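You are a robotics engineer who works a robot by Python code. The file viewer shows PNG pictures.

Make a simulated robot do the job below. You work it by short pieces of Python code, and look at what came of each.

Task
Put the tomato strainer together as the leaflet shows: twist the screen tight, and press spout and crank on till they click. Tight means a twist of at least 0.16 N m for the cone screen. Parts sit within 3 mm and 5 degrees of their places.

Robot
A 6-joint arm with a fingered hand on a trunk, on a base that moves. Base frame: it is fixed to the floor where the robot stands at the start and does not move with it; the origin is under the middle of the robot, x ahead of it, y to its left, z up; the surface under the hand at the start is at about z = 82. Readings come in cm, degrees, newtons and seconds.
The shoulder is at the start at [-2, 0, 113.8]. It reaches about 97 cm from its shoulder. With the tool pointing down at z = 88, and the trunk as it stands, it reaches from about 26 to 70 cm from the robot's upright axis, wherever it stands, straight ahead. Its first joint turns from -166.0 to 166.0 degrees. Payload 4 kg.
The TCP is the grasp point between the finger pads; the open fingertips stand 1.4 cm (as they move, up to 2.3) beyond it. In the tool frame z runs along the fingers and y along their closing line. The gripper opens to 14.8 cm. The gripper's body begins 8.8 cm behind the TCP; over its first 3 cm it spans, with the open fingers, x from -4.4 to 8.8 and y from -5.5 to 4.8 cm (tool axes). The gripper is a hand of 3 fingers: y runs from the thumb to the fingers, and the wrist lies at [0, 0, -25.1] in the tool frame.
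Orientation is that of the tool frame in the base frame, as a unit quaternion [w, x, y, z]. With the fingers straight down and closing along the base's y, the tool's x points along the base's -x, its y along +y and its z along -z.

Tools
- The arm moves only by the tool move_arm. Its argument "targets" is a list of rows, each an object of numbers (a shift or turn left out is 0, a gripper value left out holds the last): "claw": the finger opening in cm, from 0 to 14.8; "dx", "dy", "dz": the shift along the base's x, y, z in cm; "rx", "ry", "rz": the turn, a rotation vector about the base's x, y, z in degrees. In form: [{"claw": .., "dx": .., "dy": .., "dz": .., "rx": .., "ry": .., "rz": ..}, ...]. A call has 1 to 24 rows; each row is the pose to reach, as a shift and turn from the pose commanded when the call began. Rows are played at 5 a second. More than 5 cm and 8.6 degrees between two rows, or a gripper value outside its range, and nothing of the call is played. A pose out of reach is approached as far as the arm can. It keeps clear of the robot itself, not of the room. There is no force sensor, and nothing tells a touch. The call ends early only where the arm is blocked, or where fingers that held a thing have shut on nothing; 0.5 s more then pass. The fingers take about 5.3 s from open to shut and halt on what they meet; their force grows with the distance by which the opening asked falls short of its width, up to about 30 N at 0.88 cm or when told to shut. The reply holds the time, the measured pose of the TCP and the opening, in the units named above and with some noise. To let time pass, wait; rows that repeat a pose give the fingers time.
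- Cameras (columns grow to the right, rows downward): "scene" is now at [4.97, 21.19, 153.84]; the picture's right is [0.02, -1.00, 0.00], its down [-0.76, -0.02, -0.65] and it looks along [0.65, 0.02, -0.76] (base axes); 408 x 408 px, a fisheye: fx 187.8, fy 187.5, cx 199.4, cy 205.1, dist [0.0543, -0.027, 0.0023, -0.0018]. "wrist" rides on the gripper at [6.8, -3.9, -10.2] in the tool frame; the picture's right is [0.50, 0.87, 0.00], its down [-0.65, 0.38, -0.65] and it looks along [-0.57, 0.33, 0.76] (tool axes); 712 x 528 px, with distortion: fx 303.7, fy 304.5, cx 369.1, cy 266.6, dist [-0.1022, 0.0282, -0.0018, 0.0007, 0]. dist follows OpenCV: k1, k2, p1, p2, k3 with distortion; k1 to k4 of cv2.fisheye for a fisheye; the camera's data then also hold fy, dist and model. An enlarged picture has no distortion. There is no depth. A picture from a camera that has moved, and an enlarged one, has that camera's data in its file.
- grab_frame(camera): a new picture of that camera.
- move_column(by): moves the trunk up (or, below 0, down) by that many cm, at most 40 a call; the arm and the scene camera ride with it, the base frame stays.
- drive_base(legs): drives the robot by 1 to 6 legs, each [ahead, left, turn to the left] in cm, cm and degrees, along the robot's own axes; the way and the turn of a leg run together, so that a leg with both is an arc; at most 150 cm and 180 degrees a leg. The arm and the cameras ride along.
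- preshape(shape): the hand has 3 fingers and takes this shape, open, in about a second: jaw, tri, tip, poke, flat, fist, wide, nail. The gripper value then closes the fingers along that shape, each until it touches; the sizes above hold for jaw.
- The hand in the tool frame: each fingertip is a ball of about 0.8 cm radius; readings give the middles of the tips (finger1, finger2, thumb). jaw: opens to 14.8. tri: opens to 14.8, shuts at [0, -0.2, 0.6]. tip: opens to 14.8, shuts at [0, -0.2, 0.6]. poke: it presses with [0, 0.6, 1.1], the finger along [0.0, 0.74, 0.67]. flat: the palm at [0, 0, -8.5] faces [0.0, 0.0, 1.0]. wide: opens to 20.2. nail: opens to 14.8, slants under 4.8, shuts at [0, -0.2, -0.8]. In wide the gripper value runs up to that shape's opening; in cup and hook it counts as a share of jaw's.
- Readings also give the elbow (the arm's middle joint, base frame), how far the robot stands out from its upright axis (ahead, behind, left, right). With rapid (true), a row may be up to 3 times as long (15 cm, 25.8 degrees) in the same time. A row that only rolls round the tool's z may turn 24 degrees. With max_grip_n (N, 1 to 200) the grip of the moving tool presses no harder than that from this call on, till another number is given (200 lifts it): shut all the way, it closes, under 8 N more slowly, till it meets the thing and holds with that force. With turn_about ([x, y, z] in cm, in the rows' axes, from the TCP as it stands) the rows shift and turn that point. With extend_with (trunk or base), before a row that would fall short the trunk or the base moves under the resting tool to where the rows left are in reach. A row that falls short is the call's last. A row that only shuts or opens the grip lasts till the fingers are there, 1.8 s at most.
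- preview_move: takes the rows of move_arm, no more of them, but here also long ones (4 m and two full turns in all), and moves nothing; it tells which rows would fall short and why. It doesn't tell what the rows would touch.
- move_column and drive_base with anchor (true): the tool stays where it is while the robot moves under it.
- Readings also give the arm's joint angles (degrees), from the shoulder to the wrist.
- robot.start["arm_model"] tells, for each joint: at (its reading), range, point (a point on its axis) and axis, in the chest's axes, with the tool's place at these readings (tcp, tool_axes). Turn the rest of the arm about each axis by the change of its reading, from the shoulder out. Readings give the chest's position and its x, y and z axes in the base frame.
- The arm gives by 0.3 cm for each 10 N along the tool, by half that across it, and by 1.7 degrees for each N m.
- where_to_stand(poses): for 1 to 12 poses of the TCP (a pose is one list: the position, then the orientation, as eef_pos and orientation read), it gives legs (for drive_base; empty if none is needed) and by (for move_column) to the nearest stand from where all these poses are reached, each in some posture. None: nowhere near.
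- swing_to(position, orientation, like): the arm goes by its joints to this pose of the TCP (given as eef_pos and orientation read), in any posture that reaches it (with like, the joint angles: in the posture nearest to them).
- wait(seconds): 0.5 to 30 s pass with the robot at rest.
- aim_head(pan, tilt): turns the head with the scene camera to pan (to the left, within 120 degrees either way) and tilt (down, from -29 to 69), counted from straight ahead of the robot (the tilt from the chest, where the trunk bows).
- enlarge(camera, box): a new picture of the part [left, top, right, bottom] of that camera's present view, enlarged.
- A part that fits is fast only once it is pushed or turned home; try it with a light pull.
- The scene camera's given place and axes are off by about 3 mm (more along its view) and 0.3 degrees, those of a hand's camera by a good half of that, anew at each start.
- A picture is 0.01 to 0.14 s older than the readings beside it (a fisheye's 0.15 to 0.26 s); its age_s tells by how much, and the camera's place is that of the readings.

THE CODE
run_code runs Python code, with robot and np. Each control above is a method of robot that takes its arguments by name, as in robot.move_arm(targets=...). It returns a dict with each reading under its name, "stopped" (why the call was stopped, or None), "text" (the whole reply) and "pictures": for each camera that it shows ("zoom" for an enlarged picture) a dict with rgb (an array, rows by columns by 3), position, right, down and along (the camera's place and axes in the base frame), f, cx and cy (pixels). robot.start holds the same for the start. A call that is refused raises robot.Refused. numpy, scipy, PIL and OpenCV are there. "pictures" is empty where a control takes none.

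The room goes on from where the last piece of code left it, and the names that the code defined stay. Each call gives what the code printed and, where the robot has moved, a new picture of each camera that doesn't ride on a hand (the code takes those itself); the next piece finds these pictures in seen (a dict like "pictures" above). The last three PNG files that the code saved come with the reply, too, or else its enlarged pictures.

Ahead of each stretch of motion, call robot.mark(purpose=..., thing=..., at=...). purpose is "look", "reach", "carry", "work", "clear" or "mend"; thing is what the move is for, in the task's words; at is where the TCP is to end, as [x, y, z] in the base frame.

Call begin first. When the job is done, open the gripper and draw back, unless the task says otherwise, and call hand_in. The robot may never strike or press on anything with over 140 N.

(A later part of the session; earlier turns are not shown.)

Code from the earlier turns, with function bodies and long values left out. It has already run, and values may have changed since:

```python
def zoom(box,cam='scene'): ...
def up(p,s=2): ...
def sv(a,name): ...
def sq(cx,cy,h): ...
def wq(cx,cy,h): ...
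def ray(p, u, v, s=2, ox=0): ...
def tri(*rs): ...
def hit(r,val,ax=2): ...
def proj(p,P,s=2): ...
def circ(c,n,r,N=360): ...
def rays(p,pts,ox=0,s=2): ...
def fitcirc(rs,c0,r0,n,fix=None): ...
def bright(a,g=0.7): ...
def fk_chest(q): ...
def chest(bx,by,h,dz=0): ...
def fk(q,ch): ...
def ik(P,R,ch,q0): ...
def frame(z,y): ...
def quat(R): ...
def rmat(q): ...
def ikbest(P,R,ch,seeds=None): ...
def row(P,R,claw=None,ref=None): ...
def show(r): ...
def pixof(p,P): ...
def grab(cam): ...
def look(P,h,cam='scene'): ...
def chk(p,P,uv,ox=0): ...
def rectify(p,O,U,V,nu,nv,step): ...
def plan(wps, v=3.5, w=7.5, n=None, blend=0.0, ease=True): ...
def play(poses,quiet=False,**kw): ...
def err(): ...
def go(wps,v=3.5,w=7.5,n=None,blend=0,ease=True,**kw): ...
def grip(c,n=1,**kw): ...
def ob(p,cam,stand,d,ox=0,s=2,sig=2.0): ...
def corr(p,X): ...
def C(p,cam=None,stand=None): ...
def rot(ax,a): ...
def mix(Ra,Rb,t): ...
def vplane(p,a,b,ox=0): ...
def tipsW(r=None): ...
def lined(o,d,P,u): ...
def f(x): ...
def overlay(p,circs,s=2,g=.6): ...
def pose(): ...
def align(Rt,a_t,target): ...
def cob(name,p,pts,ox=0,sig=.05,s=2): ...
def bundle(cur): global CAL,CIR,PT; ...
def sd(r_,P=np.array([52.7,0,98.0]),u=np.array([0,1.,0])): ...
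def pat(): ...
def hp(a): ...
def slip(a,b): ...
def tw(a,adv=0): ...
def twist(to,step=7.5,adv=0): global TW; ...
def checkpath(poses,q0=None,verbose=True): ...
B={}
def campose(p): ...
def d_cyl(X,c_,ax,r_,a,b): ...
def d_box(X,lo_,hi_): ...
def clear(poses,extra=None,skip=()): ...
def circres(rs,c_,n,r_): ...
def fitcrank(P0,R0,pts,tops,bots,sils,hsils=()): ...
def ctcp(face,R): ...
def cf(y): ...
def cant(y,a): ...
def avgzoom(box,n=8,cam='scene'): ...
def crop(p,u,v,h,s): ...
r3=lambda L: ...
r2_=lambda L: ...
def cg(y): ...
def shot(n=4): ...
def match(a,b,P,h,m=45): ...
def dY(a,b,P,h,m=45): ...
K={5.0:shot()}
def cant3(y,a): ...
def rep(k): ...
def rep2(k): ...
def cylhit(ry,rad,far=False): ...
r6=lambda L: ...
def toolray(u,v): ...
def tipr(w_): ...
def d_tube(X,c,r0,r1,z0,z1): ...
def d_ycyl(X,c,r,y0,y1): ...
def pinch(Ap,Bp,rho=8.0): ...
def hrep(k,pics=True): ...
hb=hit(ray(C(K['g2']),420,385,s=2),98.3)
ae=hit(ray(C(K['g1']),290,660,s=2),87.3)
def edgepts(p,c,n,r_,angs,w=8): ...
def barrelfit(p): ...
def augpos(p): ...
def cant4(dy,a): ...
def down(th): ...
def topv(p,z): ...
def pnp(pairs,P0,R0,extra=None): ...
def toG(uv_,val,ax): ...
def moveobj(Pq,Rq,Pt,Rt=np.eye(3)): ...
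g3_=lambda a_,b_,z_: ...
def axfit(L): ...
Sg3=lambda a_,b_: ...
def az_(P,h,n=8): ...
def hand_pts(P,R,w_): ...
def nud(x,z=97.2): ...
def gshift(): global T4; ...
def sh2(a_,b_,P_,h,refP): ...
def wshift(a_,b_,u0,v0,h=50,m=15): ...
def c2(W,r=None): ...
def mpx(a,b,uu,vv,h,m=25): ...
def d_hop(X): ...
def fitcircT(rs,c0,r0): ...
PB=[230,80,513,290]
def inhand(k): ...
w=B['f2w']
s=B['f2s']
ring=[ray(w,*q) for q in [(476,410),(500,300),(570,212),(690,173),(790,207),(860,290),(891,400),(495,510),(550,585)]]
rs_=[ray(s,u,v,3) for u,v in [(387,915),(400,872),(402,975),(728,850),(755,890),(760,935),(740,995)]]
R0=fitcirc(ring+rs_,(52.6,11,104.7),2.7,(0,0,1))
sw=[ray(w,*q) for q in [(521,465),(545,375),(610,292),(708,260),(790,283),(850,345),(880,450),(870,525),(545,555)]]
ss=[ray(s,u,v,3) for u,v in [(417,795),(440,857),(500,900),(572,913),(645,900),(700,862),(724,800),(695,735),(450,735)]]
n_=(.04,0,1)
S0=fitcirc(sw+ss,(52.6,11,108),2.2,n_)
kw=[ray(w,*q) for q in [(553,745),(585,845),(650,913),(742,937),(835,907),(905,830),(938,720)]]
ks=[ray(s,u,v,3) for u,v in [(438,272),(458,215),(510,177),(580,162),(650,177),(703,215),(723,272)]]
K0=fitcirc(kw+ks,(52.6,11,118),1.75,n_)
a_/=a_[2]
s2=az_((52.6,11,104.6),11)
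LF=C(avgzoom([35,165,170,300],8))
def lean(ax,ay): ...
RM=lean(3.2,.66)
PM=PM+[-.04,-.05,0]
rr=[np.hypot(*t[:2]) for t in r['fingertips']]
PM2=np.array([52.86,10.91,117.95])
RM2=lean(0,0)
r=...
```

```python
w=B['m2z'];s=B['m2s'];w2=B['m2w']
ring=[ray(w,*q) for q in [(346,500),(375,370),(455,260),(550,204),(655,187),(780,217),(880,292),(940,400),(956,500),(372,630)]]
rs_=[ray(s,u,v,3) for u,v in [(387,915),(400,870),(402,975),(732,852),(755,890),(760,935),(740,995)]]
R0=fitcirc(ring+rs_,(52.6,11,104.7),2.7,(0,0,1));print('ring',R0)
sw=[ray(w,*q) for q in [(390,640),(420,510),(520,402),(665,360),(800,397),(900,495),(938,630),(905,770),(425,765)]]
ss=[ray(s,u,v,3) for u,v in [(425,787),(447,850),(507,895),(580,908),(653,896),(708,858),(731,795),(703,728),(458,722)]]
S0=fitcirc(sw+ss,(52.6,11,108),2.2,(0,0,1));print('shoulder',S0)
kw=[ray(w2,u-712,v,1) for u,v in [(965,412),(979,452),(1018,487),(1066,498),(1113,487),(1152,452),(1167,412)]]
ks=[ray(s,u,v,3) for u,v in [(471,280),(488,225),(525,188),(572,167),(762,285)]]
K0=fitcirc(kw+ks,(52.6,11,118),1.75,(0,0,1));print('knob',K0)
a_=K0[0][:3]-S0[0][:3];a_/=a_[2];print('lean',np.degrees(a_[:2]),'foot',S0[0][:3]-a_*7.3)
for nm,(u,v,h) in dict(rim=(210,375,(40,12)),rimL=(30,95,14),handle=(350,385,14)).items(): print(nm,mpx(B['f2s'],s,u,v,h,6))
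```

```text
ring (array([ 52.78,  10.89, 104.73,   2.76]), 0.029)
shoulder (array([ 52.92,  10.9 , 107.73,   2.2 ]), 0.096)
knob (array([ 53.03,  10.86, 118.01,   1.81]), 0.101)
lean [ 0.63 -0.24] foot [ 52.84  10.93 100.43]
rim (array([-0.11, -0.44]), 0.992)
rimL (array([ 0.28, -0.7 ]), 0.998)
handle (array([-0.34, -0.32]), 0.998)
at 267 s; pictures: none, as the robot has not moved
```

```python
PM3=np.array([52.78,10.92,117.52]);RM3=lean(-.35,0)
r=play([(PM3+[0,0,.35],RM3,3.2),(PM3+[0,0,.12],RM3,3.2),(PM3,RM3,3.2),(PM3,RM3,3.6),(PM3,RM3,3.95),(PM3,RM3,4.4),(PM3,RM3,5.4)])
B['m3w']=C(avgzoom(PB,4,'wrist'));B['m3z']=C(avgzoom([295,85,455,204],6,'wrist'));B['m3s']=az_((52.7,11,111.5),27)
sv(np.hstack([bright(B['m2w']['rgb'],.6),bright(B['m3w']['rgb'],.6)]),'a.png');sv(bright(up(B['m3z'],2),.5),'b.png');sv(bright(up(B['m3s'],3),.55),'c.png')
```

```text
t 269.6 stopped None pos [52.94, 10.83, 117.5] q [0.003, 0.895, 0.447, 0.0] w 5.25 
 tips [[3.03, 1.85, 0.54], [-2.99, 1.66, 0.55], [0.03, -3.45, 0.62]] J [14.6, -12.0, 0.0, 116.5, 1.6, 68.8, 21.9] base [22.01, 18.91, -0.1] trunk [-28.7, 3.0]
 err [ 0.16 -0.09 -0.02] [-0.31  0.2   0.08]
at 270 s; pictures: scene, a.png, b.png, c.png
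```

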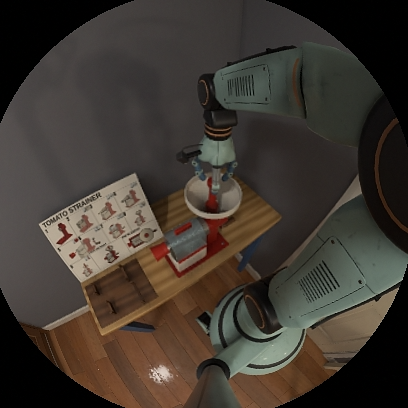

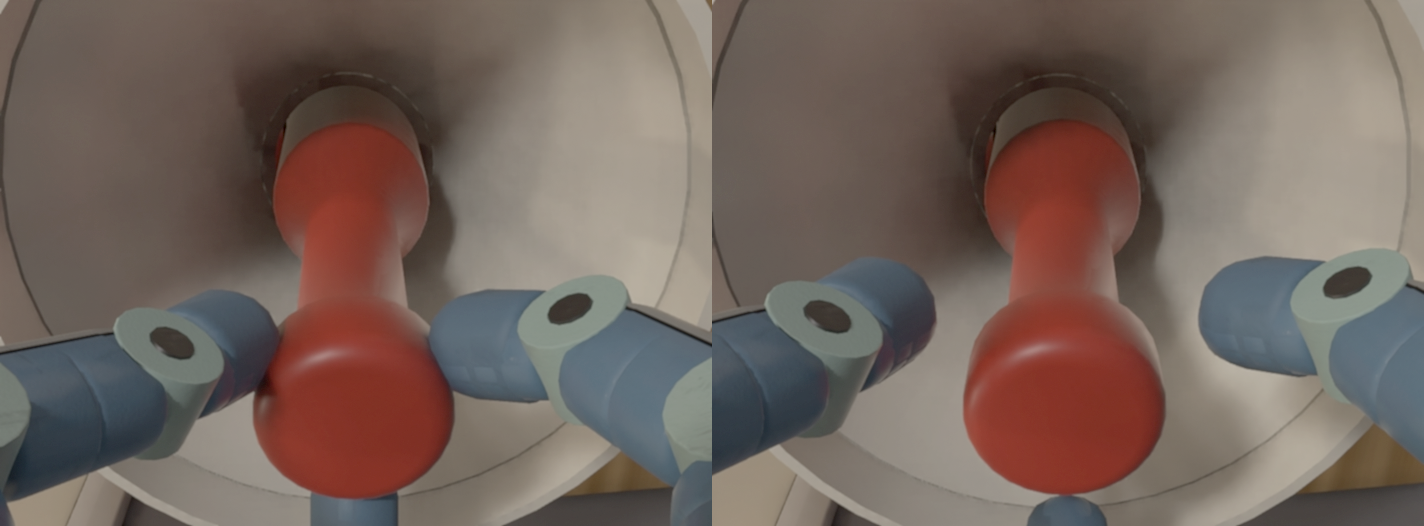

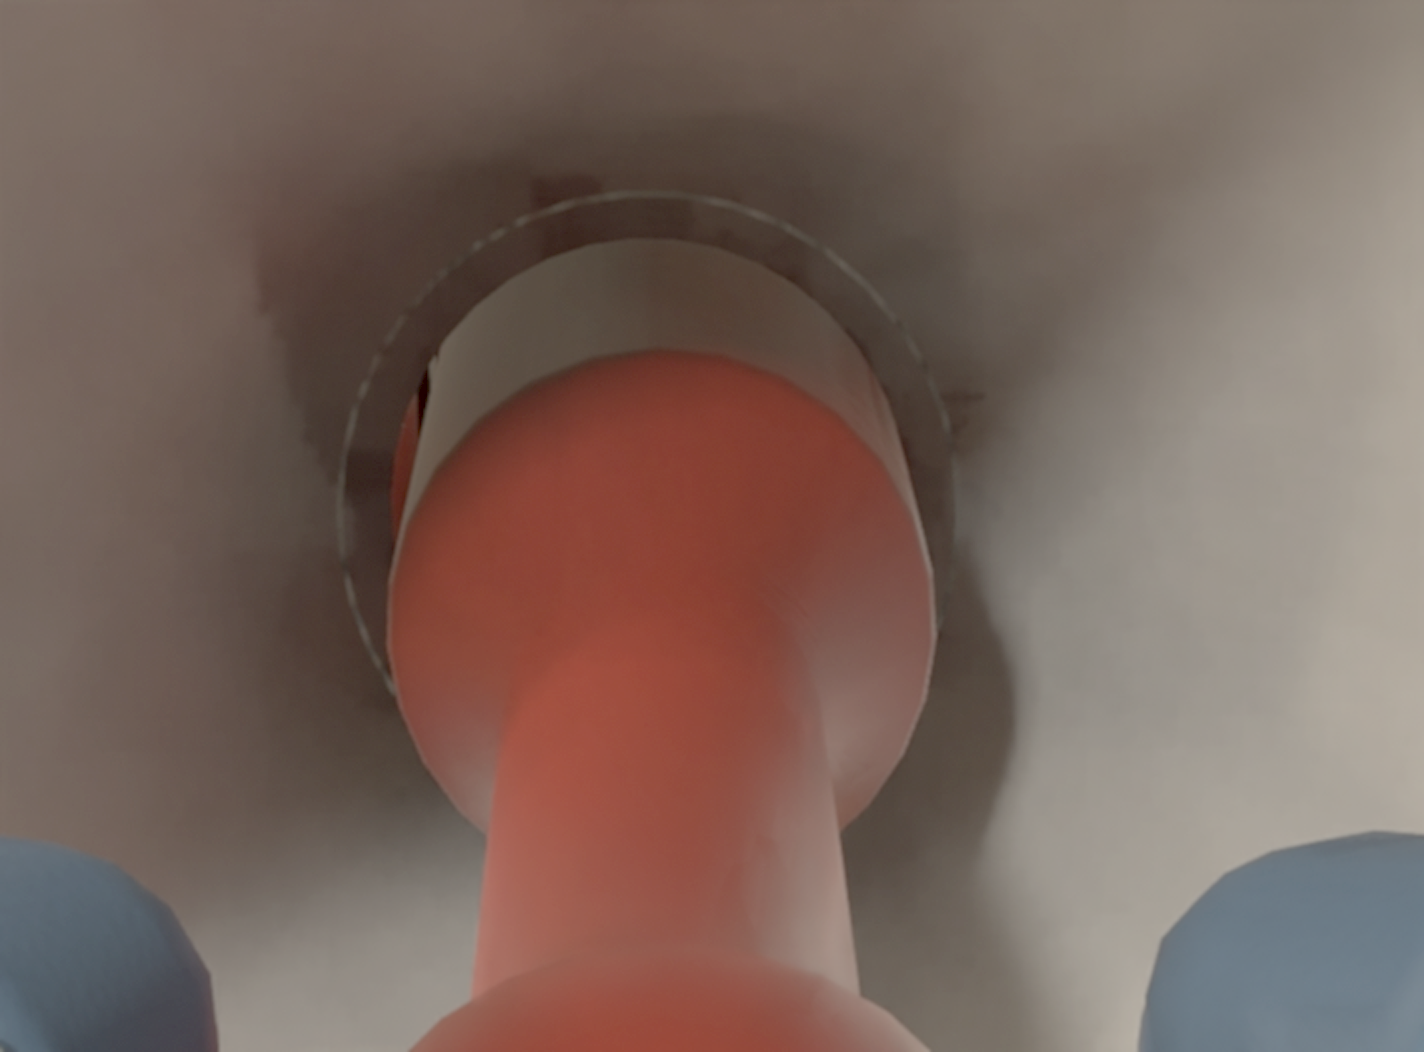

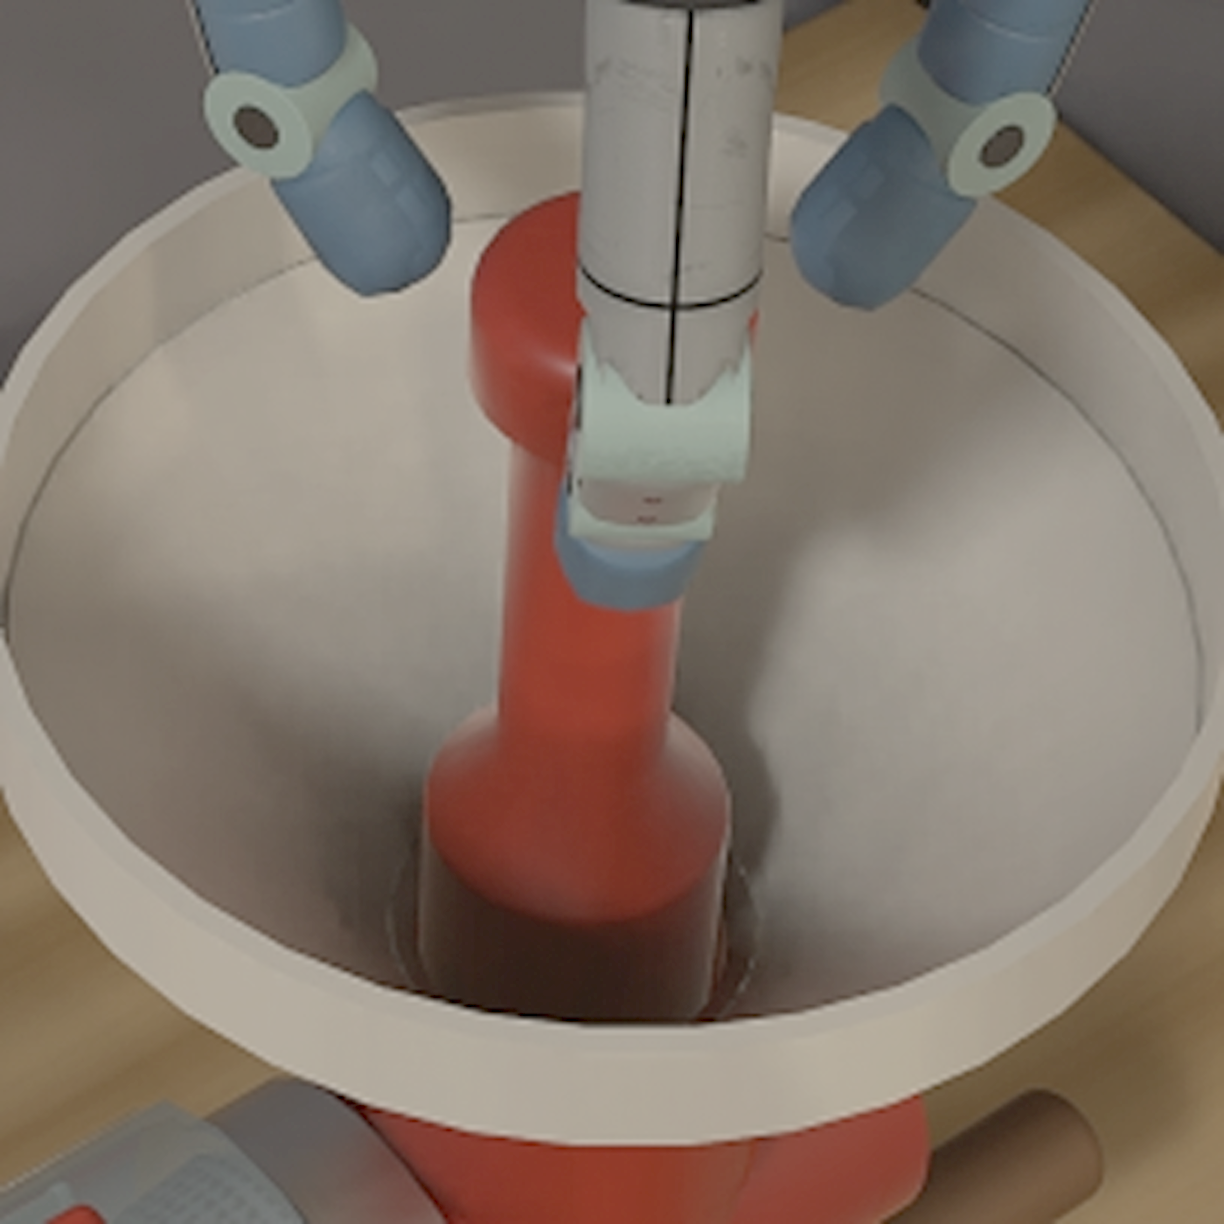

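```python
PE=np.array([53.2,10.9,132.0])
robot.mark(purpose='clear',thing='plunger',at=[float(x) for x in PE])
r=go([(PE,RM3,10.0)],v=2.2)
B['g2w']=C(avgzoom([290,50,452,170],6,'wrist'));B['g2s']=az_((52.7,11,111.5),27);B['g2o']=C(look((52.6,18,102),58))
sv(bright(up(B['g2w'],2),.55),'a.png');sv(bright(up(B['g2s'],3),.55),'b.png');sv(bright(up(B['g2o'],3),.65),'c.png')
print('shoulder since release',mpx(B['m3s'],B['g2s'],192,262,(58,30),8),'knob edge',mpx(B['m3s'],B['g2s'],165,128,(14,18),12))
gshift()
s2=az_((52.6,11,104.6),11)
for nm,(u,v,h) in dict(handle=(370,285,22),arm=(278,345,20),barrel=(245,350,14),collar=(180,385,14)).items(): print(nm,mpx(B['o6t'],s2,u,v,h,8))
```

```text
t 271.8 stopped None pos [53.23, 10.81, 131.81] q [0.003, 0.895, 0.447, 0.0] w 9.92 
 tips [[5.03, 2.87, 0.64], [-4.99, 2.95, 0.59], [-0.03, -5.73, 0.52]] J [15.5, -12.5, 0.0, 93.0, 1.6, 92.7, 21.8] base [22.01, 18.91, -0.1] trunk [-28.7, 3.0]
 err [ 0.03 -0.09 -0.19] [-0.31  0.2   0.08]
shoulder since release (array([0.05, 0.07]), 0.999) knob edge (array([-0.13,  0.14]), 0.996)
[0.03 0.05] [(array([-0.4 ,  0.01]), 0.99), (array([-0.41, -0.01]), 0.99)]
handle (array([-0.28, -0.23]), 0.999)
arm (array([-0.05, -0.07]), 0.999)
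barrel (array([-0.  , -0.05]), 0.998)
collar (array([-0.03, -0.03]), 1.0)
at 272 s; pictures: scene, a.png, b.png, c.png
```

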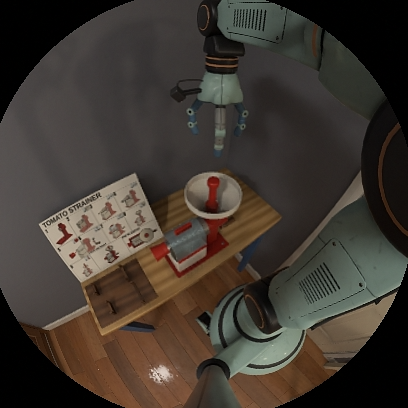

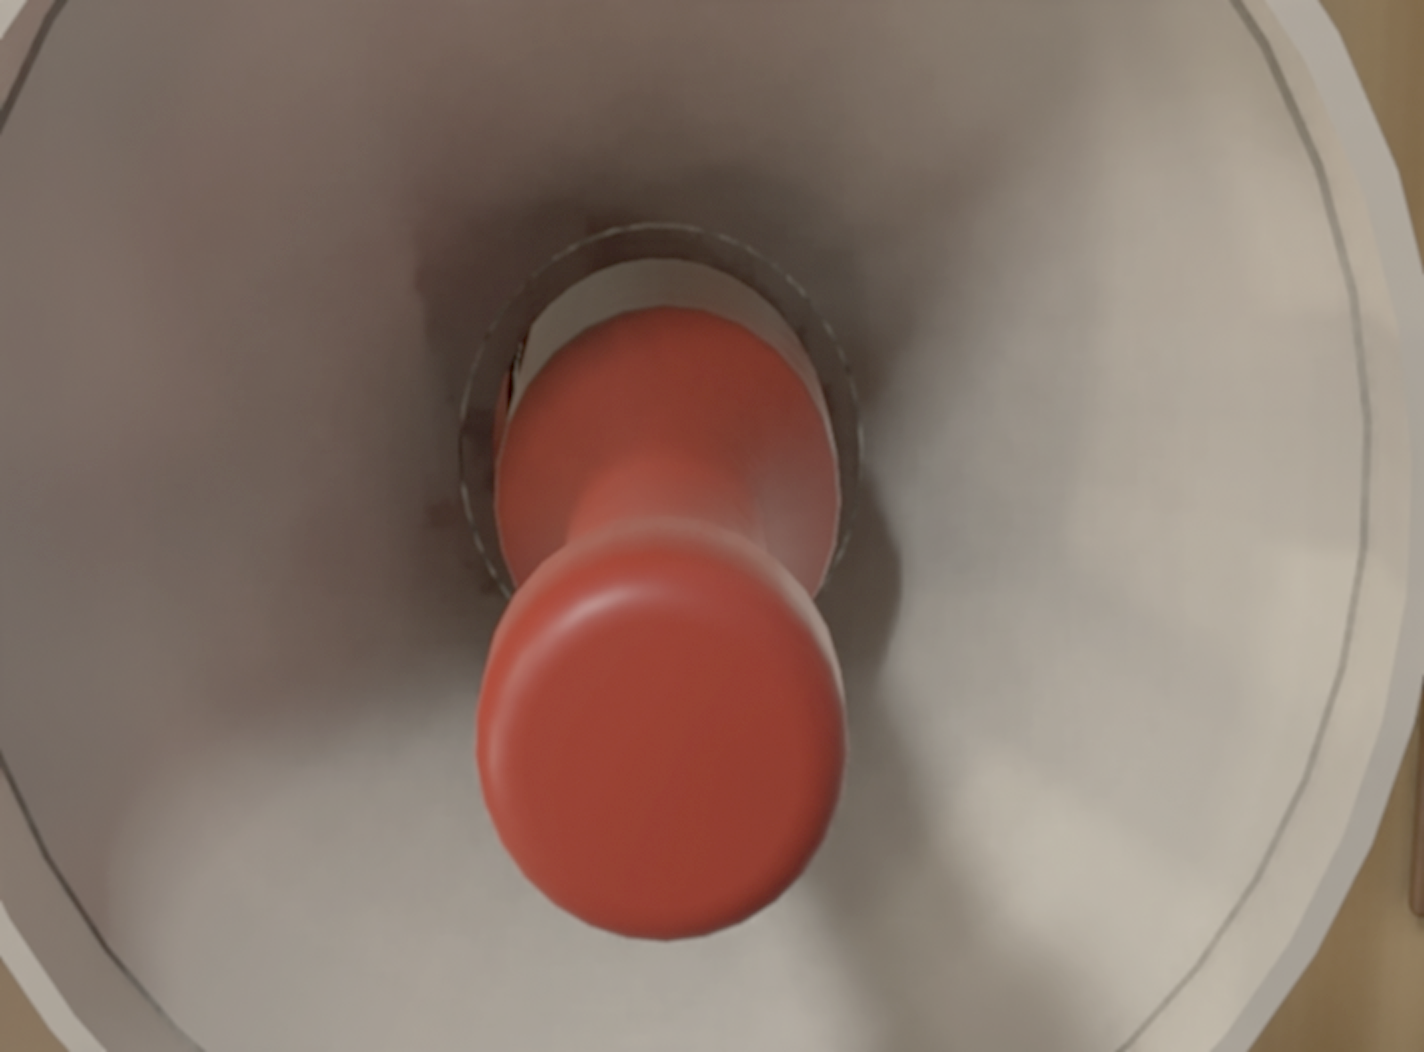

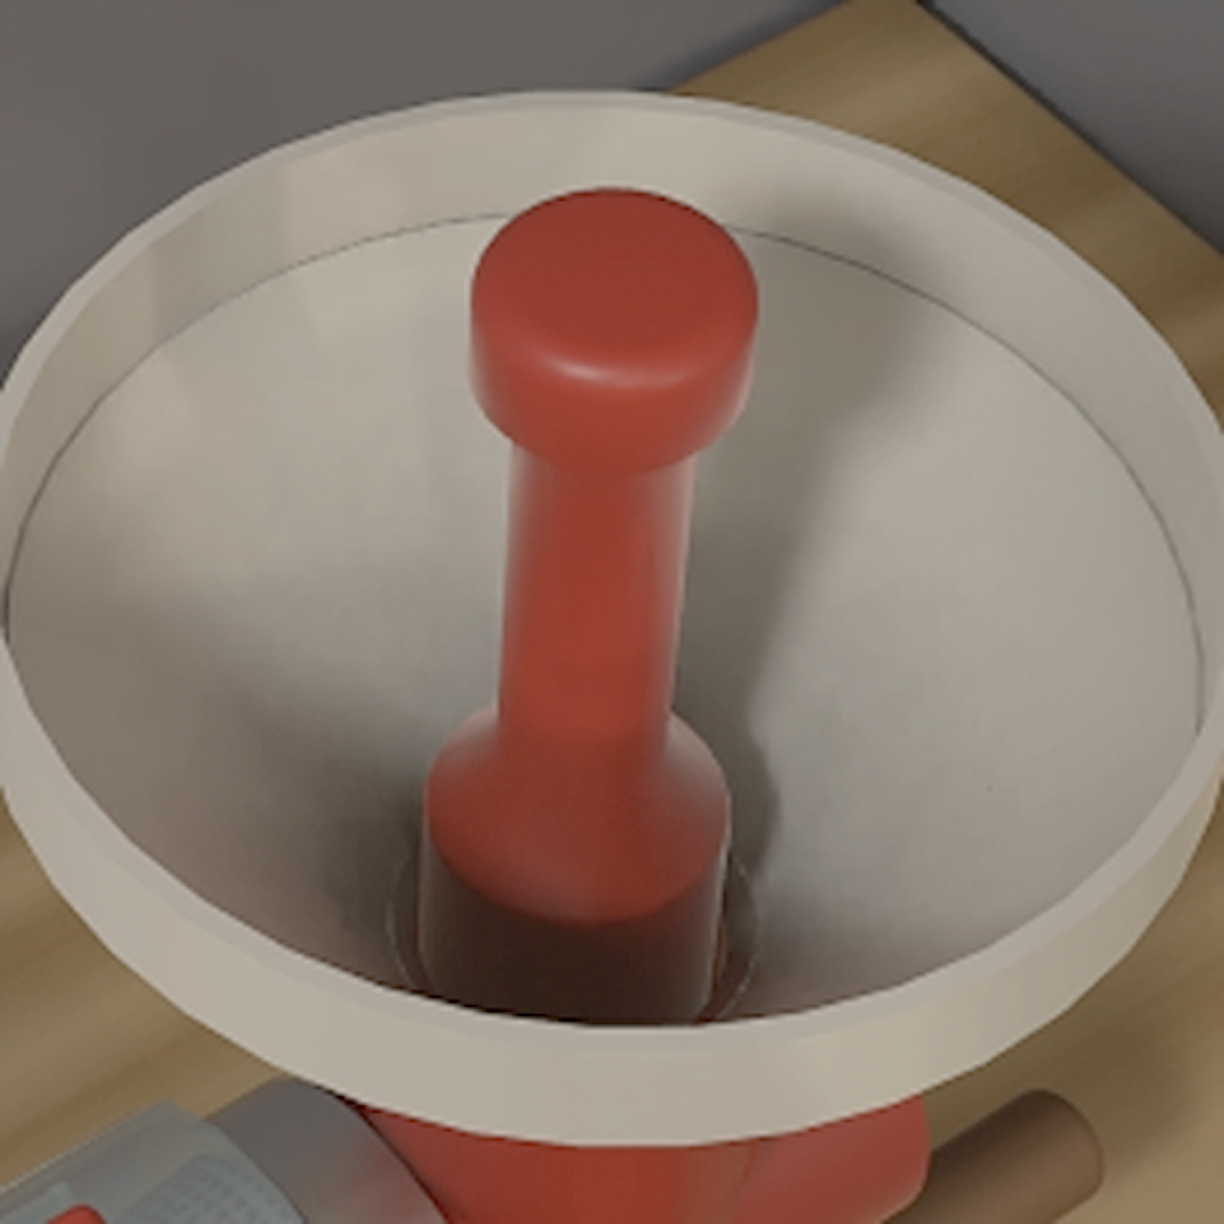

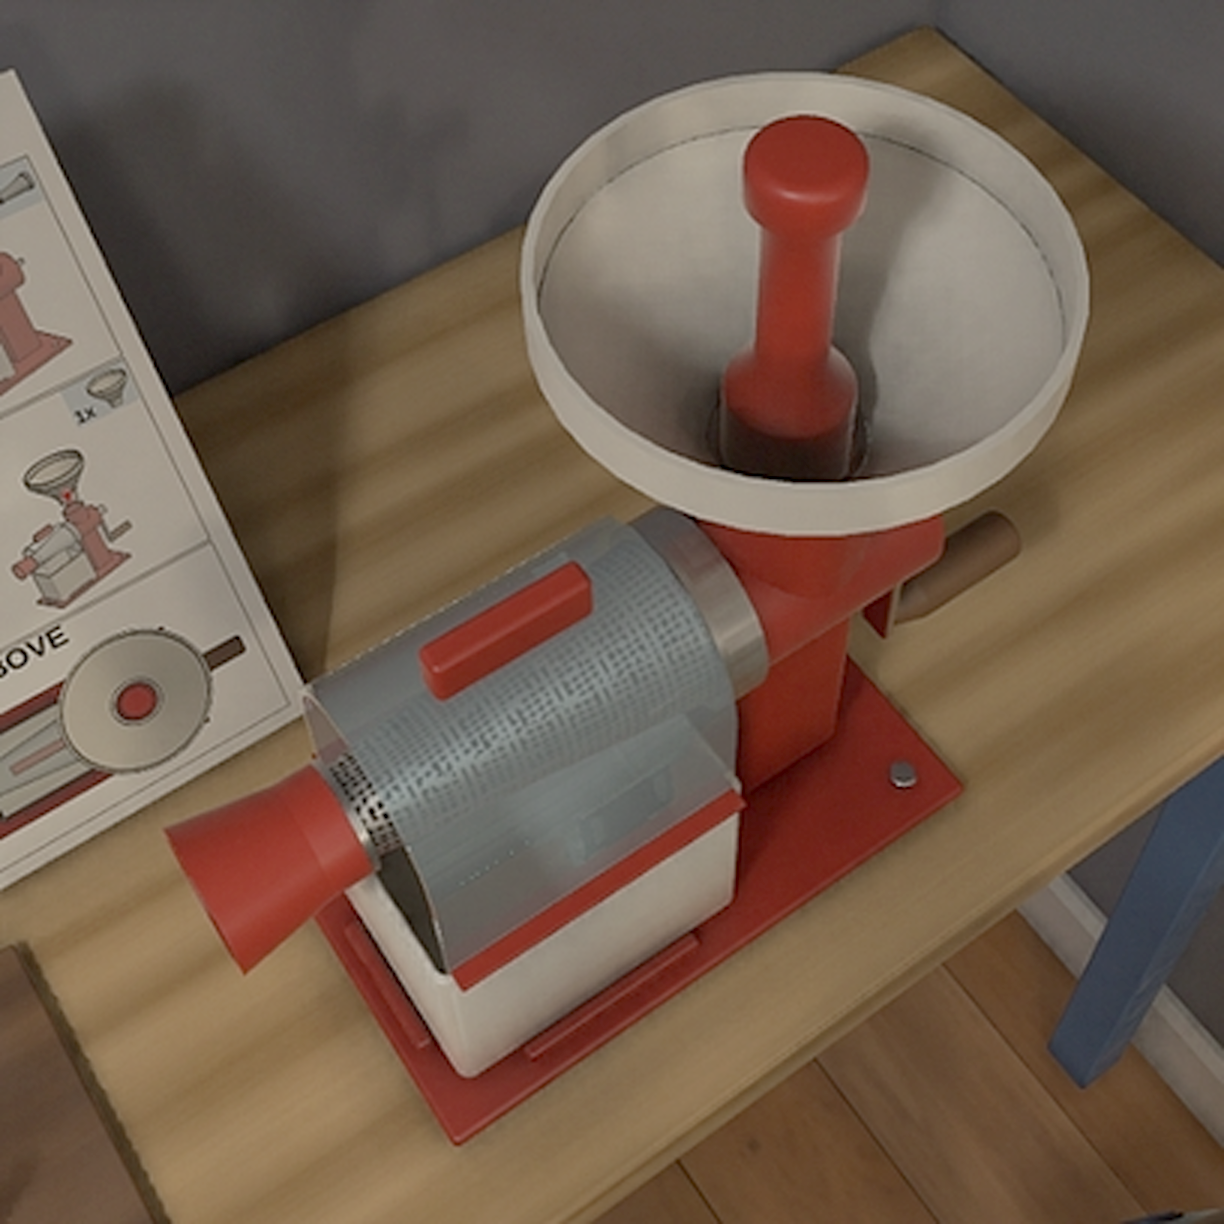

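```python
w=B['g2w'];s=B['g2s']
ring=[ray(w,*q) for q in [(460,450),(480,350),(545,265),(660,224),(760,255),(830,335),(861,450),(478,545),(843,548)]]
rs_=[ray(s,u,v,3) for u,v in [(387,915),(400,872),(402,975),(732,853),(755,890),(760,935),(740,995)]]
R0=fitcirc(ring+rs_,(52.6,11,104.7),2.7,(0,0,1));print('ring',R0)
sw=[ray(w,*q) for q in [(495,495),(515,410),(580,333),(668,306),(755,333),(818,405),(840,495),(828,570),(510,575)]]
ss=[ray(s,u,v,3) for u,v in [(425,803),(447,865),(507,910),(580,922),(653,910),(708,872),(731,810),(703,743),(458,737)]]
S0=fitcirc(sw+ss,(52.6,11,108),2.2,(0,0,1));print('shoulder',S0)
kw=[ray(w,*q) for q in [(476,745),(505,845),(570,915),(665,941),(755,913),(820,840),(847,740)]]
ks=[ray(s,u,v,3) for u,v in [(471,298),(490,242),(542,202),(612,187),(685,204),(738,245),(760,303)]]
K0=fitcirc(kw+ks,(52.6,11,118),1.75,(0,0,1));print('knob',K0)
a_=K0[0][:3]-S0[0][:3];a_/=a_[2];print('lean',np.degrees(a_[:2]),'foot',S0[0][:3]-a_*7.3)
S_=shot();a=K['g1']
sv(np.hstack([bright(up(C(a),2),.6),bright(up(C(S_),2),.6)]),'a.png')
print(ae,hb)
for Pr in ([49.5,7.0,98.9],[49.6,14.3,99.5]):
    try:
        ref,s0=match(a,S_,Pr,12,10);d,sc=match(a,S_,ae,12,30)
        q=proj(C(a),np.array([ae,np.array(ae)+[0,1,0]],float),s=1);e=q[1]-q[0];print(ref,round(float(s0),2),(d-ref)@e/(e@e),np.cross(e,d-ref)/(e@e),sc)
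    except Exception as ex_: print(str(ex_)[:80])
```

```text
ring (array([ 52.64,  10.99, 104.94,   2.73]), 0.041)
shoulder (array([ 52.77,  11.03, 107.6 ,   2.18]), 0.093)
knob (array([ 52.84,  11.12, 117.84,   1.76]), 0.056)
lean [0.35 0.51] foot [ 52.73  10.96 100.3 ]
[51.98  5.42 87.3 ] [51.38  3.46 98.3 ]
[-0.76  1.04] 0.98 -0.49153239111751157 0.3839910582731401 0.9924627
[ 0.03 -0.14] 1.0 -0.42041497266273575 0.353375563156923 0.9924627
at 272 s; pictures: a.png
```

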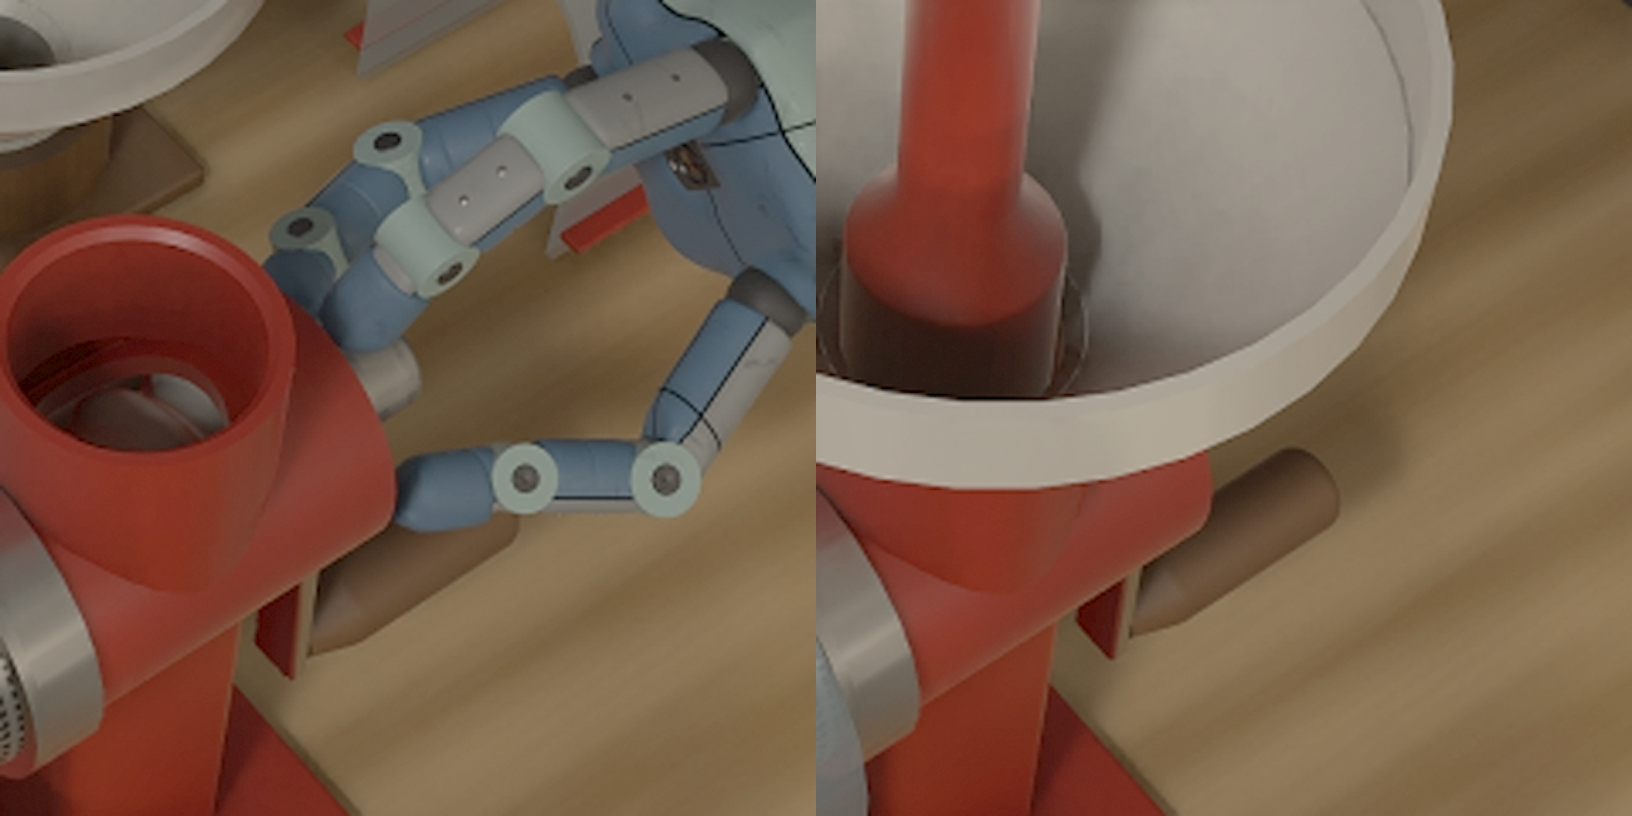

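Request:
hand_in()

```text
Handed in.
```

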